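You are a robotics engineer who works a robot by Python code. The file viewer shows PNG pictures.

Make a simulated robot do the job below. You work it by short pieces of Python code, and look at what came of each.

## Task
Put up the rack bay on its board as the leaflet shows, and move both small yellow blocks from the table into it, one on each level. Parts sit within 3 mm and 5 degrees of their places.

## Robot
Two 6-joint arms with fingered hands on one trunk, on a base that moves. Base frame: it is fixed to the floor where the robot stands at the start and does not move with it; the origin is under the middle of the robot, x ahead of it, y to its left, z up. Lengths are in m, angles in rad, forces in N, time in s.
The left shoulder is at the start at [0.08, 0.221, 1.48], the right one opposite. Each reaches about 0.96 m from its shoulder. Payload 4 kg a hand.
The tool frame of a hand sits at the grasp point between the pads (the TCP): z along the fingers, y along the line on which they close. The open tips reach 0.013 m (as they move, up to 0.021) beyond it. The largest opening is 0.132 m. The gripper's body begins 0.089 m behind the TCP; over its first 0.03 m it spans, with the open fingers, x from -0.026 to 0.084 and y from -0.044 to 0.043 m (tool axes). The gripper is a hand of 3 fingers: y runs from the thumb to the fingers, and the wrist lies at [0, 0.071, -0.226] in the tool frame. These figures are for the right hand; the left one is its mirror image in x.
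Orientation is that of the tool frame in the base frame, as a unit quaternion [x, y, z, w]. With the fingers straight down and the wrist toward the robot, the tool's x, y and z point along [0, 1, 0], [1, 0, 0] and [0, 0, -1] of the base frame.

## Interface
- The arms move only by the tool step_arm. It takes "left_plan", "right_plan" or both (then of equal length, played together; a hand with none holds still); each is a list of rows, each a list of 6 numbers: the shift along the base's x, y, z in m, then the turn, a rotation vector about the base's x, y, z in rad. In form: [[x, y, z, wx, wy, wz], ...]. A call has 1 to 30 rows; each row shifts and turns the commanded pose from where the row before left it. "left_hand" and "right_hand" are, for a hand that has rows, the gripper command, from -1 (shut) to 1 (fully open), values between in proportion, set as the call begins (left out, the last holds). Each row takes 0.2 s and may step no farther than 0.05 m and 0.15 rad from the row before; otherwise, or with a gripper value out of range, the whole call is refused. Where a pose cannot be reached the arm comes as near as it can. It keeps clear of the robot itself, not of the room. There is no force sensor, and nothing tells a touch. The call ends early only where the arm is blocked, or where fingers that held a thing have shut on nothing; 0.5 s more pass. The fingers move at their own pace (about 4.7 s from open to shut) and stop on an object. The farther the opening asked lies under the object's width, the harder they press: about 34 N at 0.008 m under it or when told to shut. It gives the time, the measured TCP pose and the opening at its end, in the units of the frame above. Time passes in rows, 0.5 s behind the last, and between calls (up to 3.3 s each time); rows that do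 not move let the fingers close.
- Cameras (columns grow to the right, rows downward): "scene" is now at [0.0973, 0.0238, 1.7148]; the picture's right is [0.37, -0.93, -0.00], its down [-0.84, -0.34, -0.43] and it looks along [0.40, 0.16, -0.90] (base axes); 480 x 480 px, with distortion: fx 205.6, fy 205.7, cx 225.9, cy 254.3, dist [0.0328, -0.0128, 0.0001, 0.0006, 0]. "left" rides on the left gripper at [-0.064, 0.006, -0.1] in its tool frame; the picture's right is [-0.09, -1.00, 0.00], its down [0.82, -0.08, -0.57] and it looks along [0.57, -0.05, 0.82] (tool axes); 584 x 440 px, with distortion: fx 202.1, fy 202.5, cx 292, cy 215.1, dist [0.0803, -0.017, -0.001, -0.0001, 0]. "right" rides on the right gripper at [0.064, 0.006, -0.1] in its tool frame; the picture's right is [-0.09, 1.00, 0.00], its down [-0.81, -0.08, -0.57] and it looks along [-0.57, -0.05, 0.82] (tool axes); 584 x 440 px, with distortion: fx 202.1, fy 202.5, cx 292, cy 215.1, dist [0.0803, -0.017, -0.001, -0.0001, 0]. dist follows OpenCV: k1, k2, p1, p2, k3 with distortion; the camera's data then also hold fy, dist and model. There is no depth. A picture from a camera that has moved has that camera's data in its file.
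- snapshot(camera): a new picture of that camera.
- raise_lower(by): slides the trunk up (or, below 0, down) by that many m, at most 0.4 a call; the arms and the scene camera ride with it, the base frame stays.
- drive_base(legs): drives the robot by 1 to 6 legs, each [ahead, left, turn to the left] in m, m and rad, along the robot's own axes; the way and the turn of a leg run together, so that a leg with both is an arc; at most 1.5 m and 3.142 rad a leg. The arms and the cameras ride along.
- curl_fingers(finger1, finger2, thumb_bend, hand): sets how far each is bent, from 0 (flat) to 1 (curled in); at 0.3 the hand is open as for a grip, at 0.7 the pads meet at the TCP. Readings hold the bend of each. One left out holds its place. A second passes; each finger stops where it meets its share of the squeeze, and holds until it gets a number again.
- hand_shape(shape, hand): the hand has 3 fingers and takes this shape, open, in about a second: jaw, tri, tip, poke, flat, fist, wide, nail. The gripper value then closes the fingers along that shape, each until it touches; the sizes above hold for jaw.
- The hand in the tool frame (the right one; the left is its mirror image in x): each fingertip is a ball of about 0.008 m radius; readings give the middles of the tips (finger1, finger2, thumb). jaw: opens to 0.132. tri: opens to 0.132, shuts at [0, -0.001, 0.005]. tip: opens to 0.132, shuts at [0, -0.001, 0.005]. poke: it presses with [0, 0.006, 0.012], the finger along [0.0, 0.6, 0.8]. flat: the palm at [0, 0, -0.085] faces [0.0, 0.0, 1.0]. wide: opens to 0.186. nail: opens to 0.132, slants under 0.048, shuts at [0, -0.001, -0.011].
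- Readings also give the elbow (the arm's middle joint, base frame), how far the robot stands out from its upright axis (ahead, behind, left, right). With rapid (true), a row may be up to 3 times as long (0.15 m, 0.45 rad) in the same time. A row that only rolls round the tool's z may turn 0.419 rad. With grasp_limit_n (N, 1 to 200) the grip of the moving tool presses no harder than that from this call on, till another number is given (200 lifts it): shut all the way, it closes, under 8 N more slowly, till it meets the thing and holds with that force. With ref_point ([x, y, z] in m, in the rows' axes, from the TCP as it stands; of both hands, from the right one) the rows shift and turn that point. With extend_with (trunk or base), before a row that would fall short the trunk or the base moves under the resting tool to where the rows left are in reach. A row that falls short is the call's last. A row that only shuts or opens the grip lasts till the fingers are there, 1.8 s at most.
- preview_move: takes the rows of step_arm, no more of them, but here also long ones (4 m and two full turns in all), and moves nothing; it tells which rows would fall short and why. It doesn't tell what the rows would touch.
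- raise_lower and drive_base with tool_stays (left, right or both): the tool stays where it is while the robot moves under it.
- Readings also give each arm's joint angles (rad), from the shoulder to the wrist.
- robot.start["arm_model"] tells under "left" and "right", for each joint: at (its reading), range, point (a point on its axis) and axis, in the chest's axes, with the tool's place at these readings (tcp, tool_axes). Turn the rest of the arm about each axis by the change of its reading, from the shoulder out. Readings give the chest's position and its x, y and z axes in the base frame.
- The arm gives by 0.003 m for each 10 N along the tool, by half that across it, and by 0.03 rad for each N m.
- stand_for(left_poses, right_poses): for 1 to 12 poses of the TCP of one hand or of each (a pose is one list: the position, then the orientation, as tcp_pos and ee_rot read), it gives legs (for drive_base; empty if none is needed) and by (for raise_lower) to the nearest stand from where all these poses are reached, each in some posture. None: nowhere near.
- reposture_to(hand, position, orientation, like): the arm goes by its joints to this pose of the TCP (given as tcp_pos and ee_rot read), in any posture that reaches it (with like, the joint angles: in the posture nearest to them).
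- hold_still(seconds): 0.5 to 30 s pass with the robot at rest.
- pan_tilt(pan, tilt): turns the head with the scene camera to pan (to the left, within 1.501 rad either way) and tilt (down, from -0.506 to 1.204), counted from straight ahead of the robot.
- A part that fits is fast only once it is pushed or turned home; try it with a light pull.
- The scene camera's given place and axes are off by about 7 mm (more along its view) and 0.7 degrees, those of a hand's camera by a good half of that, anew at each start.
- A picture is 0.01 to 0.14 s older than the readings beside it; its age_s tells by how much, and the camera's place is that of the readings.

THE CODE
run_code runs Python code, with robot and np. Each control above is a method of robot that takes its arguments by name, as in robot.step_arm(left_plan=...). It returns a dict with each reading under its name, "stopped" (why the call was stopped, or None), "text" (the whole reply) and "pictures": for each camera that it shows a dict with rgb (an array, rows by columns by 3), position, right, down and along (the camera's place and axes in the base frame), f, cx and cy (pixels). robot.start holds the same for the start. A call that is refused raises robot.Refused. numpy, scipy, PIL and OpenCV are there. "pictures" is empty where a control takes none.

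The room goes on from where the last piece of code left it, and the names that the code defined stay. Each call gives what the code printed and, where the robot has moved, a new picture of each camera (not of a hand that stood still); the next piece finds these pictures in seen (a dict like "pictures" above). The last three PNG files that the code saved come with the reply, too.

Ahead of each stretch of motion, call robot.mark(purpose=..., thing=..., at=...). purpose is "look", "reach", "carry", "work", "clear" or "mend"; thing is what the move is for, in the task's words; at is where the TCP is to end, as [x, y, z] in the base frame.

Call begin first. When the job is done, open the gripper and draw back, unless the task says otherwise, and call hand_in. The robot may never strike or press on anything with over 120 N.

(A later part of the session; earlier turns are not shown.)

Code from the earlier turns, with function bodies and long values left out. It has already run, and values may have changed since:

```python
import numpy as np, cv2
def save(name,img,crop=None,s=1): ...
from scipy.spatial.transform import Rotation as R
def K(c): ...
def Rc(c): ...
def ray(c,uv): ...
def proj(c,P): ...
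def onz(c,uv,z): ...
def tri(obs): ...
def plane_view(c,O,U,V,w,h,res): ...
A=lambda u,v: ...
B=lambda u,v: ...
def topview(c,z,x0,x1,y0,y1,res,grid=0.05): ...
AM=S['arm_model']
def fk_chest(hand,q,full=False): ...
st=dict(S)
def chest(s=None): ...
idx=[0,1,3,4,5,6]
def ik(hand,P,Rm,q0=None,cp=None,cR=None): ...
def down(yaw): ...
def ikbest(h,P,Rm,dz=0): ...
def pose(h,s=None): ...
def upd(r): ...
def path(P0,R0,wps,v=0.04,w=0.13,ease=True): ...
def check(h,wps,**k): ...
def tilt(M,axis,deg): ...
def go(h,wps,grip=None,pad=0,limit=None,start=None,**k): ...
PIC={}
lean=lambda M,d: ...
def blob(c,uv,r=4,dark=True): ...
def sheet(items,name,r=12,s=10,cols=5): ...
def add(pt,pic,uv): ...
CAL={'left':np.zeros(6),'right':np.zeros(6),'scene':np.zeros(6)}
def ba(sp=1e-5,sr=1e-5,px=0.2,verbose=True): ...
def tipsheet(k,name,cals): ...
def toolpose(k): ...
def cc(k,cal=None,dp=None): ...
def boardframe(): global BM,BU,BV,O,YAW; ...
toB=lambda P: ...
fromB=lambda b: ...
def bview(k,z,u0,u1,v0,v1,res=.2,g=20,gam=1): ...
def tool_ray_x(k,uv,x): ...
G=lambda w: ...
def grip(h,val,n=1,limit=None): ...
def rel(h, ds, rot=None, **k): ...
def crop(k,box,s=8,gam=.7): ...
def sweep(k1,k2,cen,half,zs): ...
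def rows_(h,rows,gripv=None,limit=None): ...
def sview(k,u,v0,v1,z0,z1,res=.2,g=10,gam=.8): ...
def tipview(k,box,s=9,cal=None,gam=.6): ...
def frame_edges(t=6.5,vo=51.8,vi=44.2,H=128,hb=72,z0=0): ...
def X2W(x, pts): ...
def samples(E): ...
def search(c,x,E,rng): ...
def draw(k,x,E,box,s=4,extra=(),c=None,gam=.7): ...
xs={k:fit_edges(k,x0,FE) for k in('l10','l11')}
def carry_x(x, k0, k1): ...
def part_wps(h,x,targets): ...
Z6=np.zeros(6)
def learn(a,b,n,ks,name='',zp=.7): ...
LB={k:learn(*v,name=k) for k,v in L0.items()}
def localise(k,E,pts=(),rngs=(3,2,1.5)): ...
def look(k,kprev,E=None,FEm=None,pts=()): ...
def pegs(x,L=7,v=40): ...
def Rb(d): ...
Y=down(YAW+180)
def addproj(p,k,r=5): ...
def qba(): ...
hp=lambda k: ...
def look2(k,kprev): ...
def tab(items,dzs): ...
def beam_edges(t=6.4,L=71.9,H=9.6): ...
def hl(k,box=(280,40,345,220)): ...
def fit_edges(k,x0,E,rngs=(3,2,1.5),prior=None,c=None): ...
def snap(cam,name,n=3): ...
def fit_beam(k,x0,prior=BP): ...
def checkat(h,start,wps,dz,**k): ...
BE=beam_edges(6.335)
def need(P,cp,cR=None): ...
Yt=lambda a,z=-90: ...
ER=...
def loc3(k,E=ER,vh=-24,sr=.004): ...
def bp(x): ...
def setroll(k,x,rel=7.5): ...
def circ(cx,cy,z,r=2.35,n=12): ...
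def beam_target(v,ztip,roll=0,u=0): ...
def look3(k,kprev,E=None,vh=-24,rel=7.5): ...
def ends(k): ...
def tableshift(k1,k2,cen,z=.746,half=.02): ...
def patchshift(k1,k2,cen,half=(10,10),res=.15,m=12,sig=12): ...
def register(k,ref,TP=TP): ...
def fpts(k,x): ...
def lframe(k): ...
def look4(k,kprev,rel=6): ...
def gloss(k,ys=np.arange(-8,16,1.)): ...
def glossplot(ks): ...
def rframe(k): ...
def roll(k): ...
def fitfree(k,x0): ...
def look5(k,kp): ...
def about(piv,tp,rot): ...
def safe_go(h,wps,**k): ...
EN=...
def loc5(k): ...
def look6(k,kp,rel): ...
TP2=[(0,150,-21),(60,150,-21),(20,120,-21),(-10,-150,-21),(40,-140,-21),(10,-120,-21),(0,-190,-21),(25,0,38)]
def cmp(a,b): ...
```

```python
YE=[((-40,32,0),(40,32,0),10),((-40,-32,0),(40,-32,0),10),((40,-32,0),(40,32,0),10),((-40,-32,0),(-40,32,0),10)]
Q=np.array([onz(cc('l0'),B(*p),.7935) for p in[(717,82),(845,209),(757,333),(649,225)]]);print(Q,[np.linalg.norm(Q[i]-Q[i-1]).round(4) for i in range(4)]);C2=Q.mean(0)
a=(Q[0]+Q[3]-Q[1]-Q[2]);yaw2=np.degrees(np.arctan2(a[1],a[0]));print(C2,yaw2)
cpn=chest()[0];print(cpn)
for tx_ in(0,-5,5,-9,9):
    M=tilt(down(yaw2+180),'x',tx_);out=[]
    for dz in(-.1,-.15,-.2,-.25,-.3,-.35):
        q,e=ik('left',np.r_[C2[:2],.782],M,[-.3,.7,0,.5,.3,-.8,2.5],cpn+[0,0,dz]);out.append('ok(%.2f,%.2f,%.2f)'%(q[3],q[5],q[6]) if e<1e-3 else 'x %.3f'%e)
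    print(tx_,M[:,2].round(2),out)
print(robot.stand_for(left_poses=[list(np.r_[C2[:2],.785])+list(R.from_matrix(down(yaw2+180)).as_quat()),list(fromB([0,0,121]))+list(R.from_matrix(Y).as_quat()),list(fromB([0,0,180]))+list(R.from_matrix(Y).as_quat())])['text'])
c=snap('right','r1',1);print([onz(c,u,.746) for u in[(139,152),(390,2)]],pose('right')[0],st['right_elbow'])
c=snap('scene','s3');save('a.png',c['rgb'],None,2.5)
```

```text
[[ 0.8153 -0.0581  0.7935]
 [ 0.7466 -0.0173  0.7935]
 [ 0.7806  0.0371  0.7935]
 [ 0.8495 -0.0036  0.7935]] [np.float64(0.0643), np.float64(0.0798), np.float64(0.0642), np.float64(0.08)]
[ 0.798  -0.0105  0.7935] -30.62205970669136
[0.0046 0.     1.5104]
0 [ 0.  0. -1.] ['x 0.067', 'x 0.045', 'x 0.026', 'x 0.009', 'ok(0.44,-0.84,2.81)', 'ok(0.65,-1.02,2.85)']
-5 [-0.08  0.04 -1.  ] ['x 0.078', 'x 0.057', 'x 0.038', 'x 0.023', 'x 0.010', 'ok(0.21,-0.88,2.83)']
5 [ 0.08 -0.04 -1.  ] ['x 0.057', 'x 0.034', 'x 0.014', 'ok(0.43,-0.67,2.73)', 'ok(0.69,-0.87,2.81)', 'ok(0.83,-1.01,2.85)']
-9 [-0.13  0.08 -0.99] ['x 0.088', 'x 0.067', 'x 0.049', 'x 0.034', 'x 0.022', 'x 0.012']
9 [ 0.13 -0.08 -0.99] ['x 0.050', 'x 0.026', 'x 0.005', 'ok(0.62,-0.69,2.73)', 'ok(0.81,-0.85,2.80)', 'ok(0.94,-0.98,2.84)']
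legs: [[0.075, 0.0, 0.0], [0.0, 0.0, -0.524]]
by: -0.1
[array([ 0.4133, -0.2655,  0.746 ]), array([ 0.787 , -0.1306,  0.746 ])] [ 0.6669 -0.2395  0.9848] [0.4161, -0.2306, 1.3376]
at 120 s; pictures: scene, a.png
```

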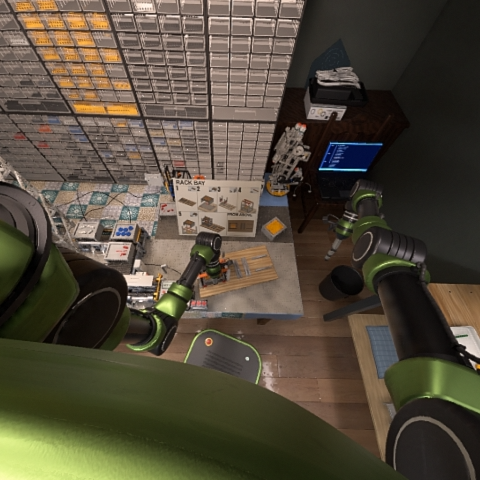

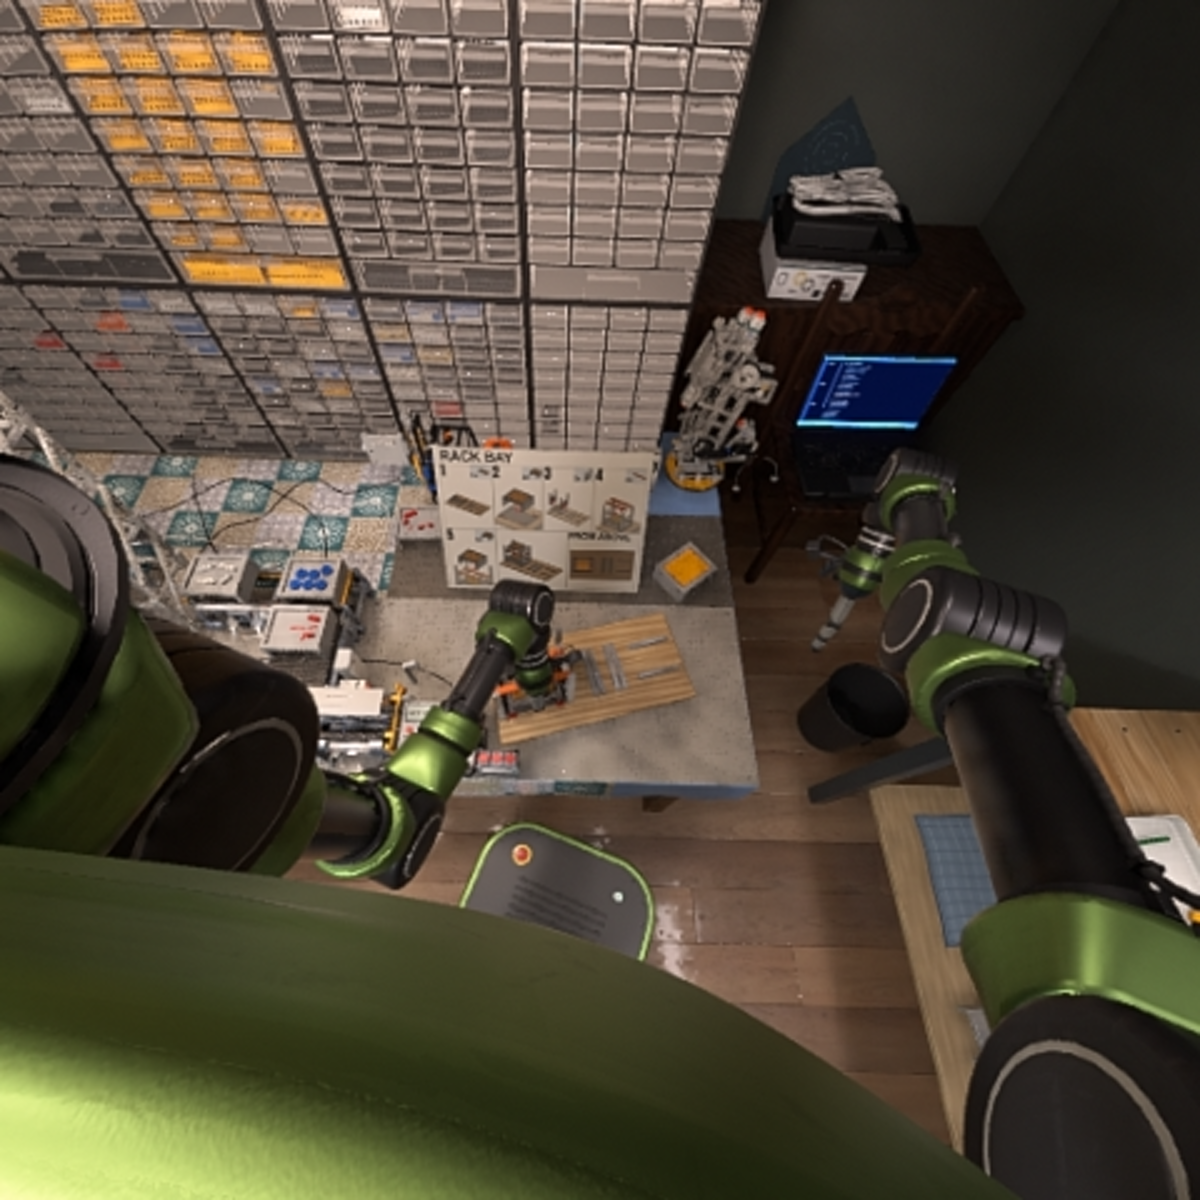

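```python
import inspect
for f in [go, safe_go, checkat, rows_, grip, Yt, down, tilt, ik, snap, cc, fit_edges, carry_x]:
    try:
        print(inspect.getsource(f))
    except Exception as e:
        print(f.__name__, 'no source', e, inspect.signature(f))
print({k:v for k,v in st.items() if k not in ('pictures','text','arm_model')})
```

```text
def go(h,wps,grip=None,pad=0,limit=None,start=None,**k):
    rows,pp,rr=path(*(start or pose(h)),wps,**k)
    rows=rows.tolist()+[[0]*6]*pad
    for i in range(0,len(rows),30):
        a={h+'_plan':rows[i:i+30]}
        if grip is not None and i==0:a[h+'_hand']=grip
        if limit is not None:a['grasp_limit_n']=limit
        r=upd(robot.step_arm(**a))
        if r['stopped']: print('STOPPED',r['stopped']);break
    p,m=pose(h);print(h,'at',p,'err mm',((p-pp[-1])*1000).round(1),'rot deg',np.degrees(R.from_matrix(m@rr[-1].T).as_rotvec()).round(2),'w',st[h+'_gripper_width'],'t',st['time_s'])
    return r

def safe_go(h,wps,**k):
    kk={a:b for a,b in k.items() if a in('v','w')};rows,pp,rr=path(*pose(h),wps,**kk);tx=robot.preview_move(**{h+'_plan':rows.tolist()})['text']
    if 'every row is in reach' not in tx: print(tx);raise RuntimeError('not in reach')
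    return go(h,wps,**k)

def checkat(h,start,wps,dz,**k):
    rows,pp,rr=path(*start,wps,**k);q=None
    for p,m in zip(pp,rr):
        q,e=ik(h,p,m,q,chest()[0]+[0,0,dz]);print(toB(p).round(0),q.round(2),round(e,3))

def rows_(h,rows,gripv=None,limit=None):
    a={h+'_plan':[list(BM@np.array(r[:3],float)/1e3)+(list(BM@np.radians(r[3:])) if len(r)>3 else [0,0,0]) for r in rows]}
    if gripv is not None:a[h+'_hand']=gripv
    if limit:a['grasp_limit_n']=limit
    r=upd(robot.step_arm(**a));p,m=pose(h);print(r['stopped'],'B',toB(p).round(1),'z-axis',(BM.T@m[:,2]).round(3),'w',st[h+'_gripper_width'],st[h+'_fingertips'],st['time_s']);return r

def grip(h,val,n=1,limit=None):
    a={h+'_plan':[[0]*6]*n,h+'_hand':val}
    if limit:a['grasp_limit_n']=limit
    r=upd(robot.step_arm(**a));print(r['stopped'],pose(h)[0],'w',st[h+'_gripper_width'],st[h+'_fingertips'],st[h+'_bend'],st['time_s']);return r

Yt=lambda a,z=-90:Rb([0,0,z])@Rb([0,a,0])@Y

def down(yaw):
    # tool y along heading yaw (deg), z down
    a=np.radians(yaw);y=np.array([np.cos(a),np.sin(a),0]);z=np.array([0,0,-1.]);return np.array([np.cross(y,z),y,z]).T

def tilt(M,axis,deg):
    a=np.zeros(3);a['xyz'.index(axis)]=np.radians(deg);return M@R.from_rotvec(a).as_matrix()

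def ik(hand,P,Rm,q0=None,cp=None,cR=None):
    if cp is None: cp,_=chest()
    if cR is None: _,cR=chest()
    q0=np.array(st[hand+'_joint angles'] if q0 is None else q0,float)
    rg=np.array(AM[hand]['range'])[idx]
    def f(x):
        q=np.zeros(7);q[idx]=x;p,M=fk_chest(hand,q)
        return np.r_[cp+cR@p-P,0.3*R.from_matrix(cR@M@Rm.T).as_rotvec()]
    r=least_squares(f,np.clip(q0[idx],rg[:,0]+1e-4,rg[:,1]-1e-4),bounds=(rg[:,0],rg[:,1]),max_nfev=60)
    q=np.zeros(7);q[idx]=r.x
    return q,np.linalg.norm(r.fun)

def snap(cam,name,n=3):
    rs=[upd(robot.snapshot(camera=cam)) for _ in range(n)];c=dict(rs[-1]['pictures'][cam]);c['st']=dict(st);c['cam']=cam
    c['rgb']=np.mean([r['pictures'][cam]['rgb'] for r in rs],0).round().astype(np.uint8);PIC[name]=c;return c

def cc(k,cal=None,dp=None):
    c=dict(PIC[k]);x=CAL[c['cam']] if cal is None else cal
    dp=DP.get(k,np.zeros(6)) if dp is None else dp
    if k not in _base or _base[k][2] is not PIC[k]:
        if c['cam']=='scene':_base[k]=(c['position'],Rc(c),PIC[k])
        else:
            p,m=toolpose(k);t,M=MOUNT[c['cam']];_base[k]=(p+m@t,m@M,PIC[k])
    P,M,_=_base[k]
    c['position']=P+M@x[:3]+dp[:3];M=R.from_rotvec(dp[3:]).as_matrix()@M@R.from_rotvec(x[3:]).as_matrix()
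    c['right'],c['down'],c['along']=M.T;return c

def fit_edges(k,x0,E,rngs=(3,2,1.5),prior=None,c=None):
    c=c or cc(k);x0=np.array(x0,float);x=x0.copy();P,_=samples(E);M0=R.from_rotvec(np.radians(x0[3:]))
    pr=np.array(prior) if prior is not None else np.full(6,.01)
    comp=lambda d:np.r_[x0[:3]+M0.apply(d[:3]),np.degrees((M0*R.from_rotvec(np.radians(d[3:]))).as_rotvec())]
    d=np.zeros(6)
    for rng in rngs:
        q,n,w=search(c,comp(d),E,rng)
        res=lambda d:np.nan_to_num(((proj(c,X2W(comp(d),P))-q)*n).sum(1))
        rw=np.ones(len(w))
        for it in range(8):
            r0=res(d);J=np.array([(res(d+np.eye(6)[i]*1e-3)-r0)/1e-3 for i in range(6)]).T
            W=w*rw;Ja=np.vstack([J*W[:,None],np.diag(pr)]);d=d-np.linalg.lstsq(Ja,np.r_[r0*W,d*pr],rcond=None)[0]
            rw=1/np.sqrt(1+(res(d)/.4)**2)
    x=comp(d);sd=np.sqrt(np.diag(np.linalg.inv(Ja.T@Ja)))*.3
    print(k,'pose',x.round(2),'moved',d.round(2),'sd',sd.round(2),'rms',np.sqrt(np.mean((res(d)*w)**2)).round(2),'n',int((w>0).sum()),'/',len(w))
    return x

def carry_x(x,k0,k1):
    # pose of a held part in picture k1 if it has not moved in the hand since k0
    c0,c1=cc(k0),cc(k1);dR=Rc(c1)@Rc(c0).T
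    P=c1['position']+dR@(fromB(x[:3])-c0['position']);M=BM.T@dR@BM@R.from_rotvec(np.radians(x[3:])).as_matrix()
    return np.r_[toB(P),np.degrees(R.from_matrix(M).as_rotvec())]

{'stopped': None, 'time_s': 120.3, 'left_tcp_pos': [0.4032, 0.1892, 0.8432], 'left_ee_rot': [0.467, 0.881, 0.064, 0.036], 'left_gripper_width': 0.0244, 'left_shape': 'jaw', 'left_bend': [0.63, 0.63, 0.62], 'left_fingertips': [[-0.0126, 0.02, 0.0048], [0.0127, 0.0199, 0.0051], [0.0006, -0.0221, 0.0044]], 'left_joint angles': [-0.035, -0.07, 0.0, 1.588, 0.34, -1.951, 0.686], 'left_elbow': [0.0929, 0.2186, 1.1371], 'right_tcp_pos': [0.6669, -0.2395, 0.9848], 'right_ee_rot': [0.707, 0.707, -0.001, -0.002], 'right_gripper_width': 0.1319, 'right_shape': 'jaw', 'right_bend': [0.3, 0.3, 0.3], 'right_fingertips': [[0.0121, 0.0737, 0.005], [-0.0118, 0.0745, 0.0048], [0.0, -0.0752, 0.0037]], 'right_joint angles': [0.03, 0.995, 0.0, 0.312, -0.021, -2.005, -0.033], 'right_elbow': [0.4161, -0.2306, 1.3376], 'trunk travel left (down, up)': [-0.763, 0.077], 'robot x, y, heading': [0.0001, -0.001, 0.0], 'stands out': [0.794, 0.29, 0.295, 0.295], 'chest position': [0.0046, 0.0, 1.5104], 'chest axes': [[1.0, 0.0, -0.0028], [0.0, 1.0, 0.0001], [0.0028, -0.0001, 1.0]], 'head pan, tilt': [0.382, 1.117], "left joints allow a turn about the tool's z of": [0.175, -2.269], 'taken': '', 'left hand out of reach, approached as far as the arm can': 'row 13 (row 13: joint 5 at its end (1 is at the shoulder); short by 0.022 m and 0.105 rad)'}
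at 120 s; pictures: none, as the robot has not moved
```

```python
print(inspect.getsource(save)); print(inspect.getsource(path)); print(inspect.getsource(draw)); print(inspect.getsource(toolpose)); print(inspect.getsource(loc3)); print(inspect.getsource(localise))
snap('scene','s4');snap('right','r2');snap('left','l70')
save('a',PIC['s4']['rgb'],None,2.2) if True else None
save('b',PIC['r2']['rgb'],None,2.0)
save('c',PIC['l70']['rgb'],None,2.0)
```

```text
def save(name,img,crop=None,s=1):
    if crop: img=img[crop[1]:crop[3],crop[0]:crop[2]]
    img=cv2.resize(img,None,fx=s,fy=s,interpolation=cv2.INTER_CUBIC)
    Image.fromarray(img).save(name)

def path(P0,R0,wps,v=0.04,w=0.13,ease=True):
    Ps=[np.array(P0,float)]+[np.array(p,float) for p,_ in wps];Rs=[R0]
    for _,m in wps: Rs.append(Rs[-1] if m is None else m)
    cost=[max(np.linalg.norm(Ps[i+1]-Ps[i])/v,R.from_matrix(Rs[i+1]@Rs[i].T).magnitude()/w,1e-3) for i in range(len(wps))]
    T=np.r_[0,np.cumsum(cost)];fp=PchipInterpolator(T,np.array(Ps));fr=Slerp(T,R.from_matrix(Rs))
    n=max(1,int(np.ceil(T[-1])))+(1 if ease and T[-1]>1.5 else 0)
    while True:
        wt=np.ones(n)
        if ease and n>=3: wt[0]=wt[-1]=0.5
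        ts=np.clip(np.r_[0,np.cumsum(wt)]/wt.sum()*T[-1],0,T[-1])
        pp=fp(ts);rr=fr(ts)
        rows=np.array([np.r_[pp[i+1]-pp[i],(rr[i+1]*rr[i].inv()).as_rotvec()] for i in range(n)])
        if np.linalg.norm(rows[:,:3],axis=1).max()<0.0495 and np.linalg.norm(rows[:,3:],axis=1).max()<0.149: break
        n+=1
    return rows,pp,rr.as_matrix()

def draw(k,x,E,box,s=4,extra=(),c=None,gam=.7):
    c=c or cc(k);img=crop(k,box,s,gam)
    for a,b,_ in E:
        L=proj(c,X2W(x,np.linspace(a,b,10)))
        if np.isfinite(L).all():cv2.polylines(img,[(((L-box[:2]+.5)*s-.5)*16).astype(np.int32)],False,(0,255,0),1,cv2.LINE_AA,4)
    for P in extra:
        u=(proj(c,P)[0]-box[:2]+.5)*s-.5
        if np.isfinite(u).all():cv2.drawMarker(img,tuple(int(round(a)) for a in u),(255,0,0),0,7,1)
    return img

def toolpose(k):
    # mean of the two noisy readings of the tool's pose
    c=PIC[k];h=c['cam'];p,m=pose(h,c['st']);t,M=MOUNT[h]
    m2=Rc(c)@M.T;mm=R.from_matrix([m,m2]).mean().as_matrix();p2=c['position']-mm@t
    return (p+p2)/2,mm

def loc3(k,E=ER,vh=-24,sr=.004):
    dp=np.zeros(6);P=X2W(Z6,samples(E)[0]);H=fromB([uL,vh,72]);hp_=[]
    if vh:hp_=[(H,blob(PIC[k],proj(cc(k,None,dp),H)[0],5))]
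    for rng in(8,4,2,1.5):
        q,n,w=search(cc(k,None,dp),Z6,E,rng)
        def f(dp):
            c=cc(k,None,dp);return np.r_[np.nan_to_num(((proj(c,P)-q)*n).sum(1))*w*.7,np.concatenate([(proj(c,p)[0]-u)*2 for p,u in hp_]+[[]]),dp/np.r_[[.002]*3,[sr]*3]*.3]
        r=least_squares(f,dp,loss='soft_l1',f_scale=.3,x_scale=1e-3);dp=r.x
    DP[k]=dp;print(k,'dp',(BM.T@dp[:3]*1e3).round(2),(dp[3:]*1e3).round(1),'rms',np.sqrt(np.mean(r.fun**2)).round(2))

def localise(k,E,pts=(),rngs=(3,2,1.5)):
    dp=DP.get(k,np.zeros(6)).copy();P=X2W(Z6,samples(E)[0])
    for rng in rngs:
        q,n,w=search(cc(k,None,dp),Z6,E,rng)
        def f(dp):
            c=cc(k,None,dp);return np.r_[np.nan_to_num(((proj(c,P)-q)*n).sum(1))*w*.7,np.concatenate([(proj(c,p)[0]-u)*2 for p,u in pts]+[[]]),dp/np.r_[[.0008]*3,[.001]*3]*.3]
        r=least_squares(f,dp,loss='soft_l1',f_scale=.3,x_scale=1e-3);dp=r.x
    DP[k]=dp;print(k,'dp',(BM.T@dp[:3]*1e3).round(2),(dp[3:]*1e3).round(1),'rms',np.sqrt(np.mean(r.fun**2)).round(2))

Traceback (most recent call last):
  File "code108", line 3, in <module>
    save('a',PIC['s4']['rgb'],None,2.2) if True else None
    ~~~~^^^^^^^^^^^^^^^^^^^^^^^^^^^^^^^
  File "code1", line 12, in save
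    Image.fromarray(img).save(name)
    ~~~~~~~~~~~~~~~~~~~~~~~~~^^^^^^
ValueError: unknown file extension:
at 120 s; pictures: none, as the robot has not moved
```

```python
save('a.png',PIC['s4']['rgb'],None,2.5)
save('b.png',PIC['r2']['rgb'],None,2.0)
save('c.png',PIC['l70']['rgb'],None,2.0)
```

```text
at 120 s; pictures: a.png, b.png, c.png
```

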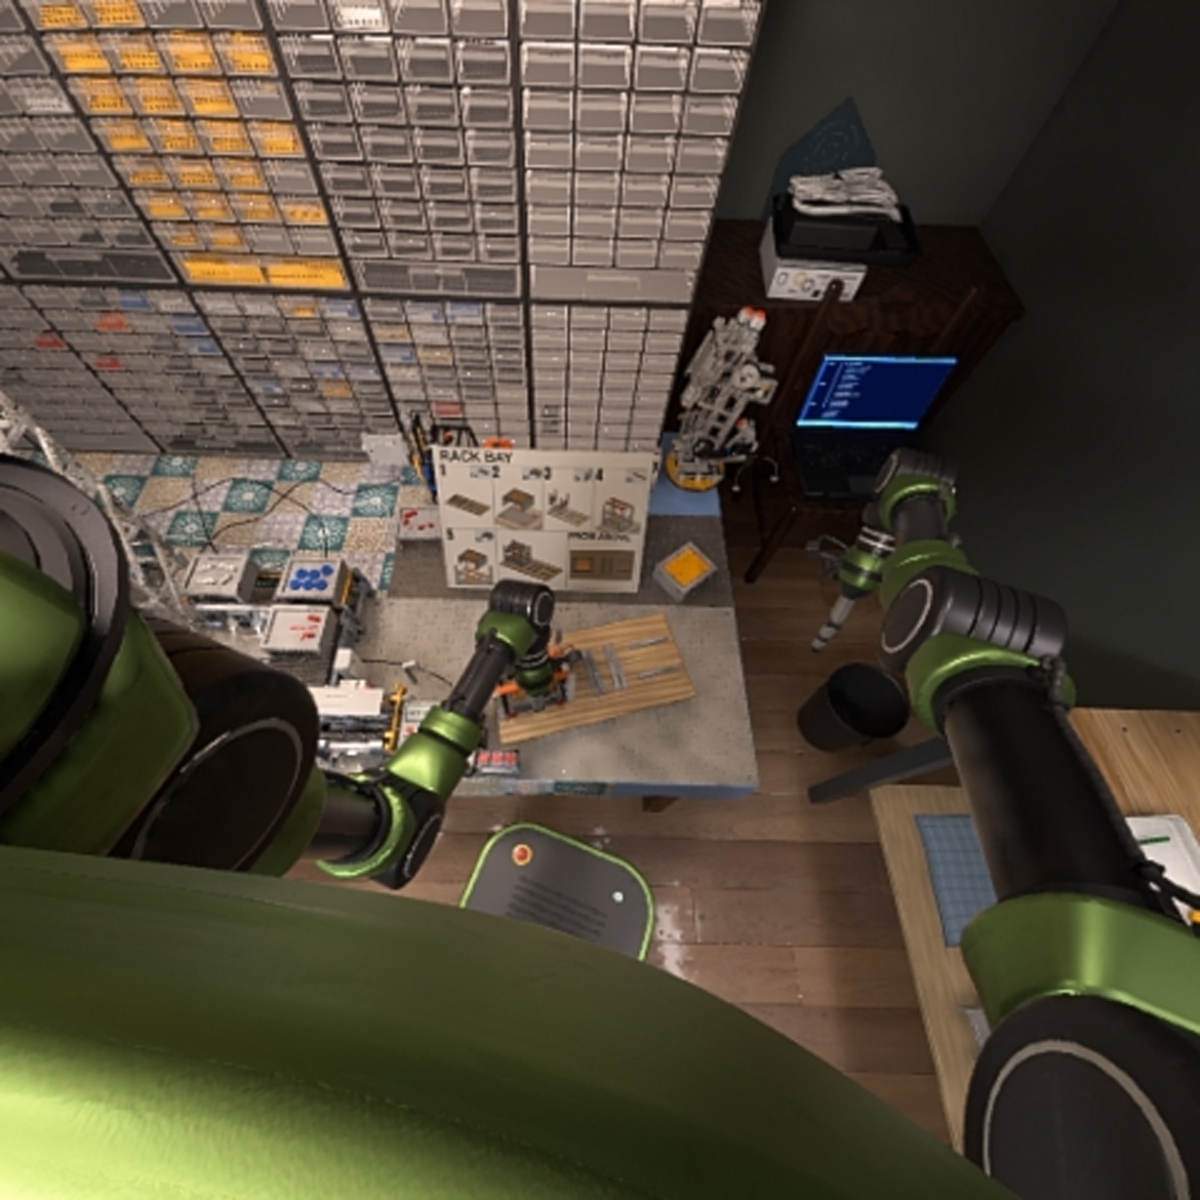

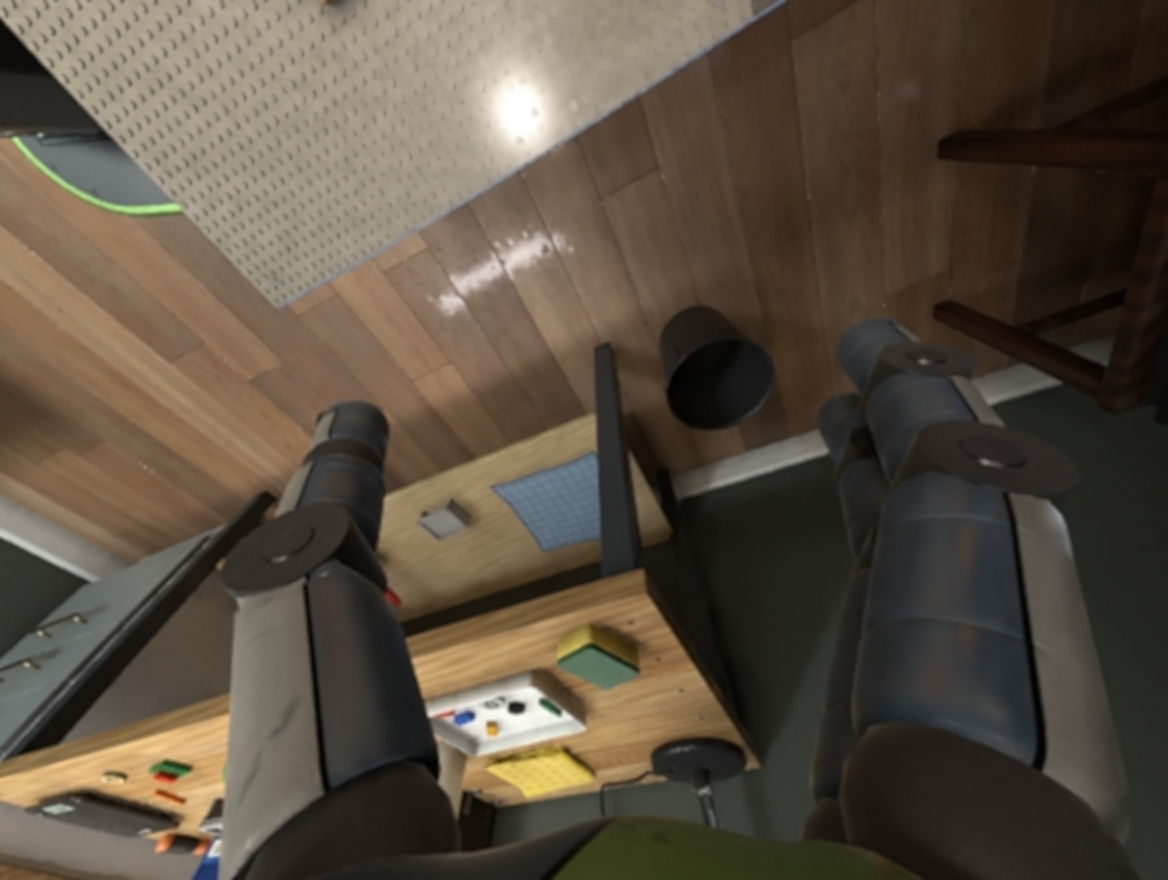

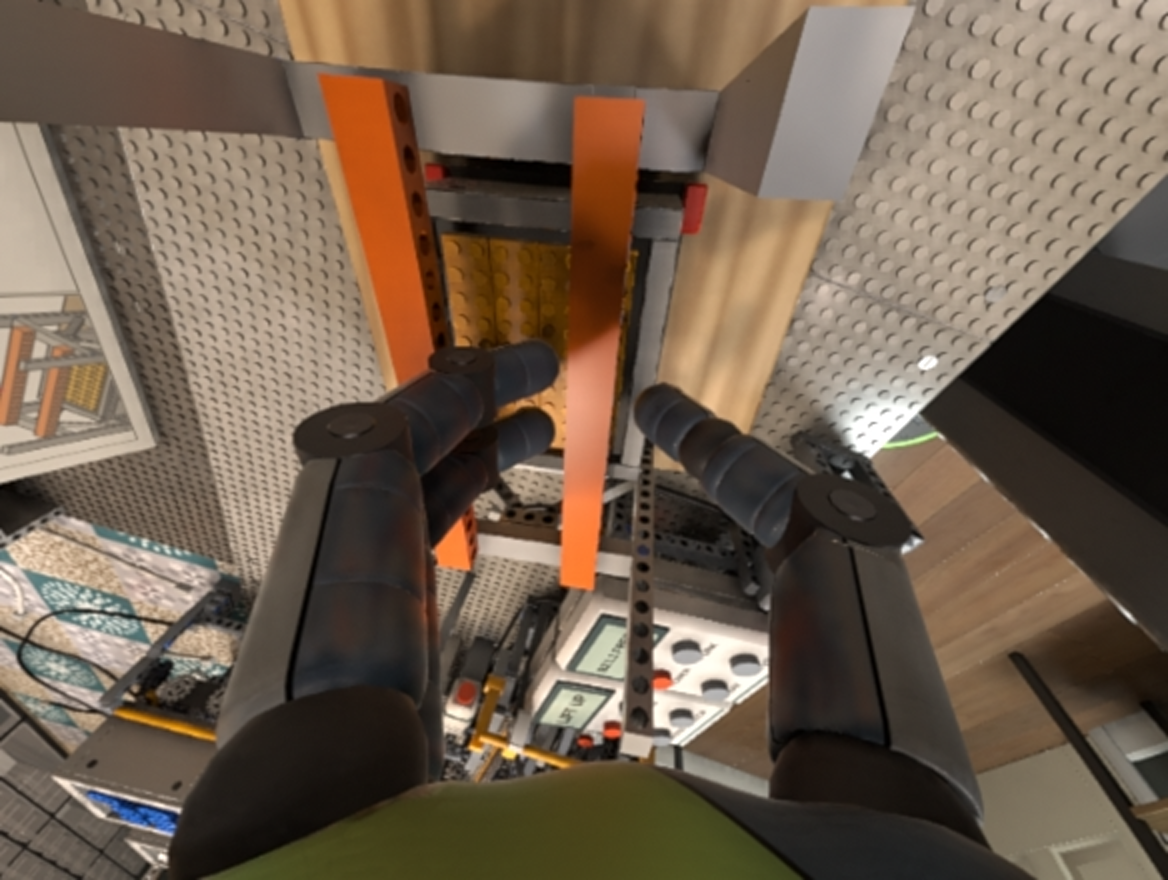

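```python
print(np.array(AM['left']['range']).round(2))
M2=down(149.4)
for dz in (-.26,-.28,-.29,-.30,-.31,-.32,-.34):
    out=[]
    for z in (.785,.815,.845,.86):
        q,e=ik('left',np.r_[C2[:2],z],M2,[-.3,.8,0,.6,0,-1.9,2.8],chest()[0]+[0,0,dz])
        out.append(f"{q[idx].round(2)} {e*1e3:.1f}")
    print(dz,*out,sep=' | ')
print(pose('left'),toB(pose('left')[0]))
```

```text
[[-1.87  1.87]
 [-1.15  2.16]
 [ 0.    0.  ]
 [ 0.03  2.57]
 [-2.86  2.86]
 [-2.01  2.01]
 [-3.    3.  ]]
-0.26 | [-0.29  1.13  0.21  0.25 -0.67  2.75] 5.5 | [-0.29  1.09  0.39  0.22 -0.81  2.8 ] 0.0 | [-0.29  1.05  0.56  0.19 -0.93  2.84] 0.0 | [-0.29  1.04  0.62  0.19 -0.98  2.85] 0.0
-0.28 | [-0.29  1.16  0.21  0.24 -0.7   2.77] 0.1 | [-0.29  1.05  0.52  0.2  -0.9   2.83] 0.0 | [-0.29  1.04  0.63  0.19 -1.    2.85] 0.0 | [-0.29  1.04  0.67  0.18 -1.04  2.86] 0.0
-0.29 | [-0.29  1.09  0.39  0.22 -0.81  2.8 ] 0.0 | [-0.29  1.05  0.56  0.19 -0.93  2.84] 0.0 | [-0.29  1.04  0.66  0.18 -1.03  2.86] 0.0 | [-0.29  1.04  0.7   0.18 -1.06  2.87] 0.0
-0.3 | [-0.29  1.07  0.46  0.21 -0.86  2.82] 0.0 | [-0.29  1.04  0.6   0.19 -0.97  2.84] 0.0 | [-0.29  1.04  0.69  0.18 -1.05  2.86] 0.0 | [-0.29  1.05  0.72  0.18 -1.09  2.87] 0.0
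-0.31 | [-0.29  1.05  0.52  0.2  -0.9   2.83] 0.0 | [-0.29  1.04  0.63  0.19 -1.    2.85] 0.0 | [-0.29  1.05  0.71  0.18 -1.08  2.87] 0.0 | [-0.29  1.05  0.74  0.17 -1.11  2.87] 0.0
-0.32 | [-0.29  1.05  0.56  0.19 -0.93  2.84] 0.0 | [-0.29  1.04  0.66  0.18 -1.03  2.86] 0.0 | [-0.29  1.05  0.73  0.18 -1.1   2.87] 0.0 | [-0.29  1.06  0.75  0.17 -1.14  2.88] 0.0
-0.34 | [-0.29  1.04  0.63  0.19 -1.    2.85] 0.0 | [-0.29  1.05  0.71  0.18 -1.08  2.87] 0.0 | [-0.29  1.06  0.76  0.17 -1.15  2.88] 0.0 | [-0.29  1.07  0.78  0.17 -1.18  2.89] 0.0
(array([0.4032, 0.1892, 0.8432]), array([[-0.5611,  0.8185,  0.1233],
       [ 0.8278,  0.5555,  0.0792],
       [-0.0037,  0.1464, -0.9892]])) [ -1.0015 -25.958   76.1295]
at 120 s; pictures: none, as the robot has not moved
```

```python
DZ=-.29
W1=[(fromB([0,-23.5,100]),Yt(10.5,-91)),(fromB([8,-12,128]),Yt(12,-73)),(fromB([70,5,155]),Yt(9.5,-47)),(fromB([112,38,166]),Yt(7,-26))]
H2=np.r_[C2[:2],.845-DZ]
W2=[(fromB([250,95,225]),Yt(2,2)),(H2,M2)]
print(toB(H2))
checkat('left',pose('left'),W1,0,v=.03,w=.12)
print()
checkat('left',W1[-1],W2,0,v=.045)
rows,pp,rr=path(*pose('left'),W1+W2,v=.045);print(len(rows),robot.preview_move(left_plan=rows.tolist()[:30])['text'][:400])
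# right hand footprint on the table plane
c=cc('r2') if 'right' in CAL else PIC['r2']
img=cv2.resize(PIC['r2']['rgb'],None,fx=2,fy=2,interpolation=cv2.INTER_CUBIC)
p,m=pose('right')
for pts,col in (([(-.028,-.09),(.028,-.09),(.028,.09),(-.028,.09)],(255,0,0)),([(-.026,-.044),(.084,-.044),(.084,.044),(-.026,.044)],(0,255,0))):
    P=np.array([np.r_[(p+m@[a,b,0])[:2],.746] for a,b in pts])
    cv2.polylines(img,[(proj(c,P)*2).astype(np.int32)],True,col,2)
save('a.png',img)
```

```text
[393.2372 174.7793 367.9295]
[ -1. -26.  76.] [-0.03 -0.06  0.    1.57  0.34 -1.95  0.68] 0.0
[ -1. -25.  92.] [-0.04 -0.07  0.    1.64  0.34 -1.98  0.71] 0.0
[  1. -21. 109.] [-0.04 -0.08  0.    1.7   0.36 -1.99  0.81] 0.0
[  4. -18. 119.] [-0.04 -0.08  0.    1.72  0.39 -1.97  0.93] 0.0
[  7. -13. 127.] [-0.04 -0.08  0.    1.74  0.42 -1.94  1.05] 0.0
[ 15.  -8. 135.] [-0.04 -0.06  0.    1.75  0.46 -1.91  1.17] 0.0
[ 31.  -5. 142.] [-0.06 -0.03  0.    1.74  0.49 -1.87  1.3 ] 0.0
[ 50.  -2. 149.] [-0.08  0.    0.    1.72  0.52 -1.82  1.43] 0.0
[ 67.   3. 154.] [-0.1   0.04  0.    1.69  0.54 -1.77  1.55] 0.0
[ 80.  11. 158.] [-0.1   0.07  0.    1.67  0.55 -1.71  1.66] 0.0
[ 93.  21. 162.] [-0.1   0.1   0.    1.64  0.55 -1.66  1.76] 0.0
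[106.  32. 165.] [-0.1   0.13  0.    1.61  0.55 -1.6   1.85] 0.0
[112.  38. 166.] [-0.1   0.15  0.    1.59  0.55 -1.56  1.89] 0.0

[112.  38. 166.] [-0.1   0.15  0.    1.59  0.55 -1.56  1.89] 0.0
[131.  45. 171.] [-0.12  0.19  0.    1.55  0.55 -1.52  1.96] 0.0
[167.  59. 183.] [-0.15  0.26  0.    1.48  0.52 -1.44  2.09] 0.0
[202.  73. 199.] [-0.18  0.34  0.    1.41  0.49 -1.36  2.22] 0.0
[235.  88. 216.] [-0.2   0.42  0.    1.34  0.45 -1.28  2.36] 0.0
[266. 103. 236.] [-0.22  0.51  0.    1.26  0.4  -1.23  2.47] 0.0
[297. 119. 259.] [-0.24  0.61  0.    1.16  0.36 -1.19  2.56] 0.0
[326. 134. 286.] [-0.26  0.71  0.    1.05  0.31 -1.15  2.65] 0.0
[354. 150. 317.] [-0.27  0.83  0.    0.93  0.26 -1.11  2.73] 0.0
[381. 166. 350.] [-0.28  0.96  0.    0.77  0.21 -1.06  2.82] 0.0
[393. 175. 368.] [-0.29  1.04  0.    0.66  0.18 -1.03  2.86] 0.0
19 every row is in reach
left fingertips at the last pose, as now bent (base frame): [[0.788, 0.009, 1.13], [0.776, -0.012, 1.13], [0.817, -0.022, 1.131]]
at 120 s; pictures: scene, a.png
```

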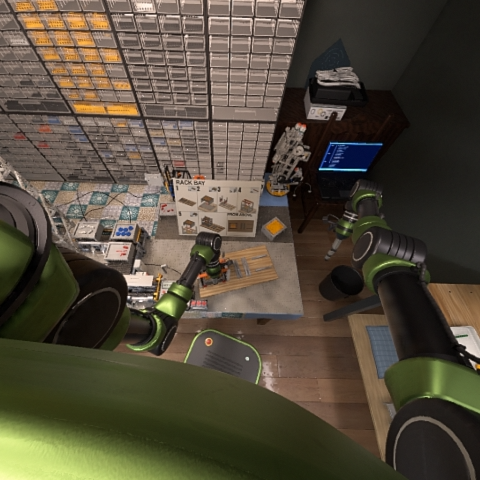

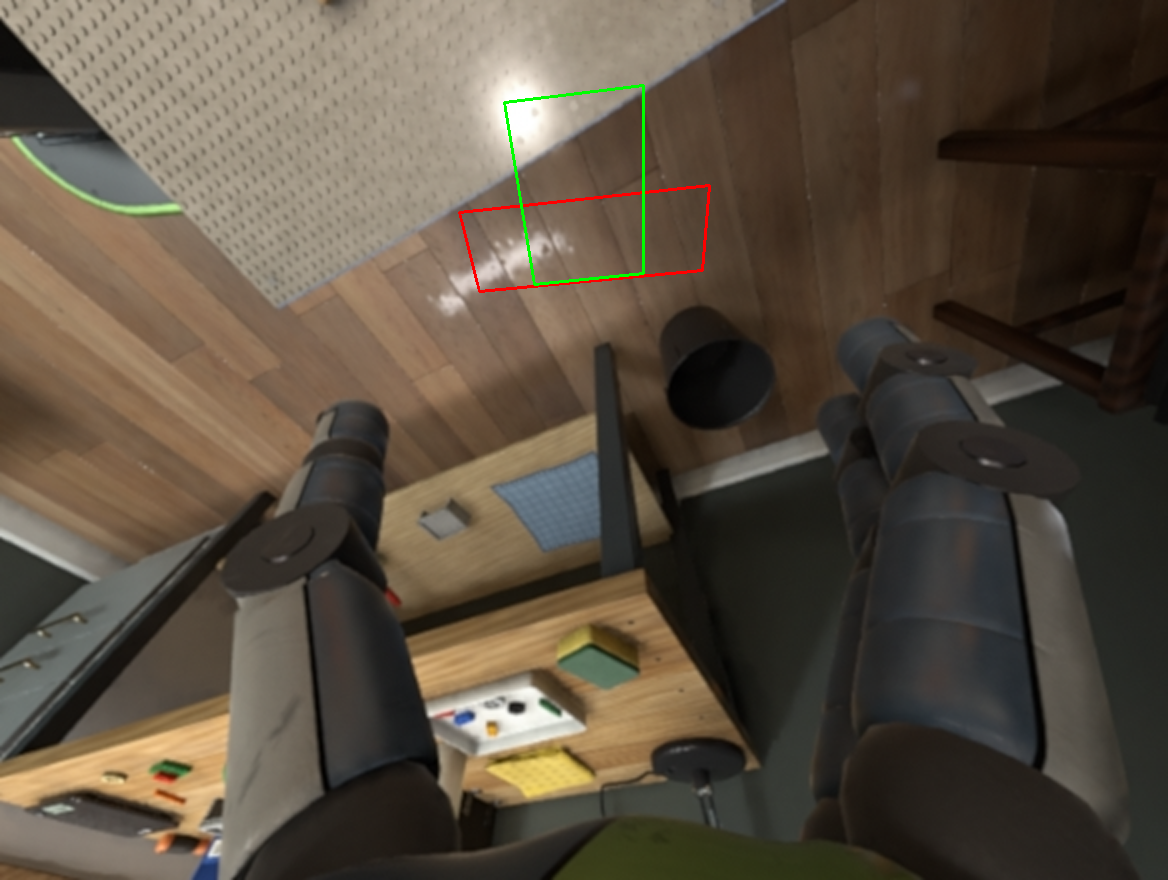

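```python
robot.mark(purpose='clear',thing='rack bay beam',at=W1[-1][0].round(4).tolist())
safe_go('left',W1,v=.03,w=.13)
snap('left','l71');save('a.png',PIC['l71']['rgb'],None,2)
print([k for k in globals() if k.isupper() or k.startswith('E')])
```

```text
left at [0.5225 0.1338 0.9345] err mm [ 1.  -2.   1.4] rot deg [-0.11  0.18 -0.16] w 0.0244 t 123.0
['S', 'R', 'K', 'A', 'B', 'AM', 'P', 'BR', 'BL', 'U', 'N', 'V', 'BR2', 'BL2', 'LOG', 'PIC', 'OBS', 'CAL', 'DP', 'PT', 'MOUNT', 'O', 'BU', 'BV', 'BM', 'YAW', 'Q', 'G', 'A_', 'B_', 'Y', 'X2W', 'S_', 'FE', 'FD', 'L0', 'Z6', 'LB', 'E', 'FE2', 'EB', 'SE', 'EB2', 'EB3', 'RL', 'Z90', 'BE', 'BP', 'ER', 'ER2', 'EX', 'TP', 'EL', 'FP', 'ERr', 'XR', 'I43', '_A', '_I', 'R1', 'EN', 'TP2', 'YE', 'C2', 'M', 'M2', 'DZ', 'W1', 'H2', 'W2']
at 123 s; pictures: scene, left, a.png
```

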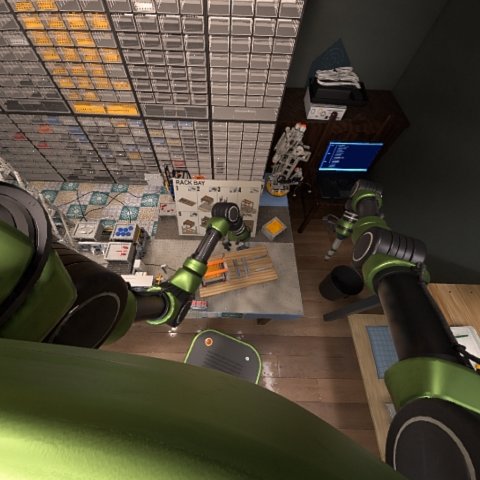

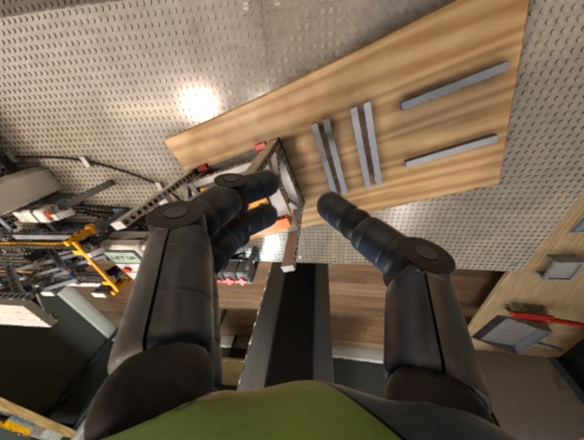

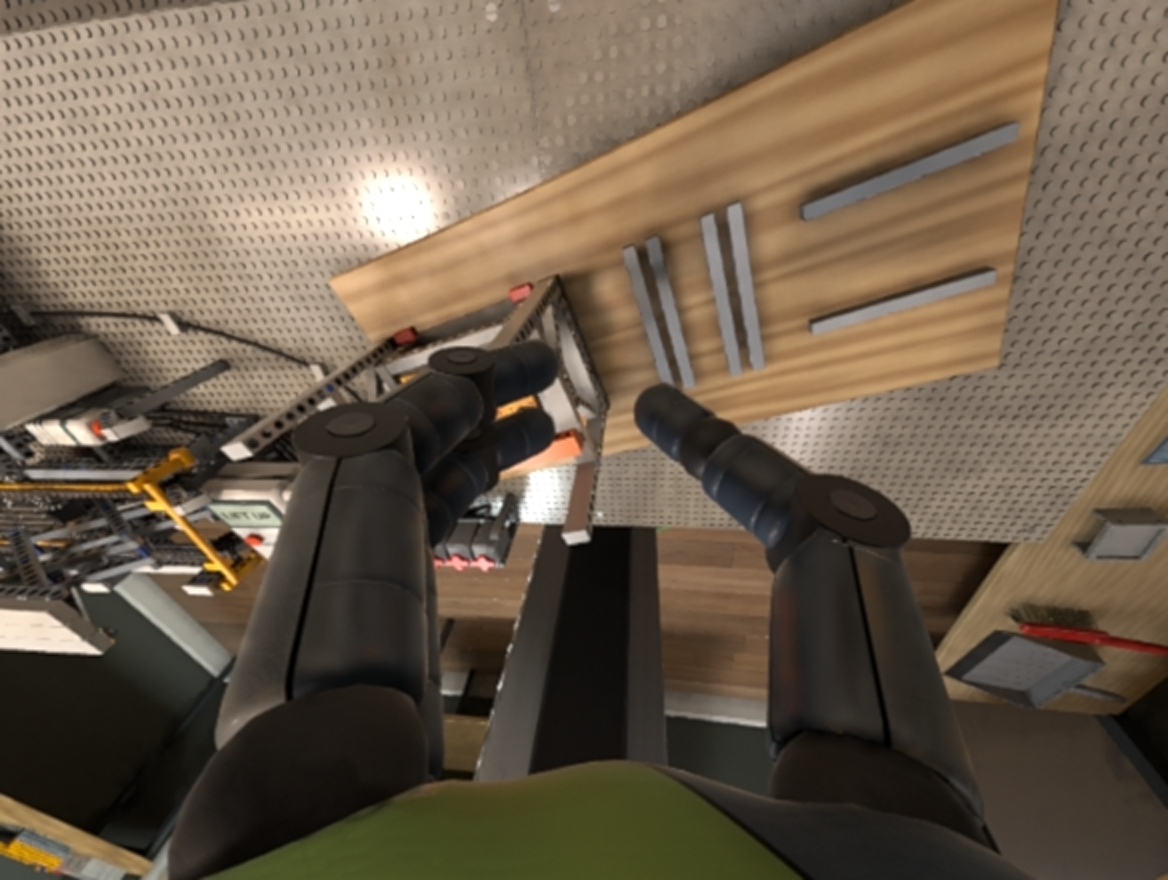

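```python
snap('left','l71',8);snap('scene','s5',6)
print(len(BE),BE);print(LB);print(ER);print(EN)
save('a.png',crop('l71',(250,185,320,245),14))
save('b.png',crop('s5',(165,170,305,310),8))
```

```text
6 [((-6.335, 22, 9.6), (-6.335, 76.9, 9.6), 14), ((-6.335, -22, 9.6), (-6.335, -74.9, 9.6), 10), ((-6.335, -71.9, 9.6), (6.335, -71.9, 9.6), 8), ((6.335, 22, 9.6), (6.335, 76.9, 9.6), 14), ((6.335, -22, 9.6), (6.335, -74.9, 9.6), 10), ((-6.335, 71.9, 9.6), (6.335, 71.9, 9.6), 8)]
{'yFar': (array([-40.    ,  32.0936,  37.6587]), array([40.    , 32.0936, 37.6587]), 10), 'yNear': (array([  0.    , -32.1872,  37.5744]), array([ 40.    , -32.1872,  37.5744]), 8), 'yRight': (array([ 39.7256, -32.    ,  38.0951]), array([39.7256, 32.    , 38.0951]), 10), 'yLeft': (array([-40.1074, -10.    ,  38.3161]), array([-40.1074,  32.    ,  38.3161]), 8), 'rimR': (array([ 51.6091, -44.    ,  38.9364]), array([51.6091, 44.    , 38.9364]), 10), 'rimL': (array([-52.3138,   0.    ,  38.6687]), array([-52.3138,  44.    ,  38.6687]), 6), 'bFar': (array([-75.    ,  98.1466,  -9.0142]), array([60.    , 98.1466, -9.0142]), 12), 'bFar2': (array([100.    ,  98.3194,  -9.12  ]), array([300.    ,  98.3194,  -9.12  ]), 12), 'bLeft': (array([-80.1896,  55.    ,  -8.2326]), array([-80.1896,  98.    ,  -8.2326]), 8), 'bNear': (array([100.    , -98.8036,  -9.3075]), array([200.    , -98.8036,  -9.3075]), 8), 'sRfar': (array([61.    , 51.841 , -0.0851]), array([75.    , 51.841 , -0.0851]), 4), 'sRout': (array([75.8679, 38.    , -0.1631]), array([75.8679, 52.    , -0.1631]), 4), 'rLfar': (array([-55.    ,  53.5874,  -2.4033]), array([-41.    ,  53.5874,  -2.4033]), 4), 'rLnear': (array([-55.    ,  46.1311,  -2.3847]), array([-41.    ,  46.1311,  -2.3847]), 4), 'rRfar': (array([55.    , 53.3759, -2.5138]), array([41.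    , 53.3759, -2.5138]), 4), 'rRnear': (array([55.    , 46.1832, -2.4145]), array([41.    , 46.1832, -2.4145]), 4), 'r1far': (array([119.5   ,  51.6736,   0.007 ]), array([126.5   ,  51.6736,   0.007 ]), 4), 'r2far': (array([133.5   ,  51.6367,   0.0158]), array([140.5   ,  51.6367,   0.0158]), 4), 'r1l': (array([119.203 ,   0.    ,  -1.1086]), array([119.203 ,  52.    ,  -1.1086]), 8), 'r1r': (array([126.7046,   0.    ,  -0.4794]), array([126.7046,  52.    ,  -0.4794]), 8), 'r2r': (array([141.0545,   0.    ,  -0.598 ]), array([141.0545,  52.    ,  -0.598 ]), 8)}
[((74.5, -44, 72), (74.5, 16, 72), 12), ((61.699999999999996, -44, 72), (61.699999999999996, 16, 72), 12), ((61.699999999999996, 44.1, 72), (61.699999999999996, 44.1, 128), 8), ((74.5, 44.1, 72), (74.5, 44.1, 128), 8), ((61.699999999999996, 44.1, 128), (74.5, 44.1, 128), 6), ((61.699999999999996, -44.1, 72), (74.5, -44.1, 72), 5), ((61.699999999999996, -44.1, 72), (61.699999999999996, -44.1, 100), 5), ((74.5, -44.1, 72), (74.5, -44.1, 100), 5), ((-61.699999999999996, -40, 72), (-61.699999999999996, 14, 72), 10), ((-74.5, -40, 72), (-74.5, 14, 72), 10), ((-61.699999999999996, 44.1, 72), (-61.699999999999996, 44.1, 128), 8), ((-74.5, 44.1, 128), (-74.5, 51.8, 128), 3), ((-74.5, 51.8, 128), (-61.699999999999996, 51.8, 128), 3), (array([  0.    , -32.1872,  37.5744]), array([ 40.    , -32.1872,  37.5744]), 8), (array([ 39.7256, -32.    ,  38.0951]), array([39.7256, 16.    , 38.0951]), 8)]
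[((74.5, -16, 72), (74.5, 14, 72), 8), ((61.699999999999996, -16, 72), (61.699999999999996, 14, 72), 8), ((74.5, -44, 72), (74.5, -33, 72), 4), ((61.699999999999996, -44, 72), (61.699999999999996, -33, 72), 4), ((61.699999999999996, -44.1, 128), (74.5, -44.1, 128), 8), ((61.699999999999996, -51.8, 128), (74.5, -51.8, 128), 8), ((61.699999999999996, -44.1, 128), (61.699999999999996, -51.8, 128), 5), ((74.5, -44.1, 128), (74.5, -51.8, 128), 5), ((61.699999999999996, -44.1, 72), (74.5, -44.1, 72), 8), ((61.699999999999996, 44.1, 72), (74.5, 44.1, 72), 6), ((-61.699999999999996, -14, 72), (-61.699999999999996, 6, 72), 6), ((-74.5, -14, 72), (-74.5, 6, 72), 6), ((-61.699999999999996, -44, 72), (-61.699999999999996, -34, 72), 4), ((-74.5, -44, 72), (-74.5, -34, 72), 4), ((-61.699999999999996, -44.1, 72), (-61.699999999999996, -44.1, 128), 8), ((-61.699999999999996, -51.8, 85), (-61.699999999999996, -51.8, 128), 8), ((5, 30.335, 82), (72, 30.335, 82), 10)]
at 123 s; pictures: a.png, b.png
```

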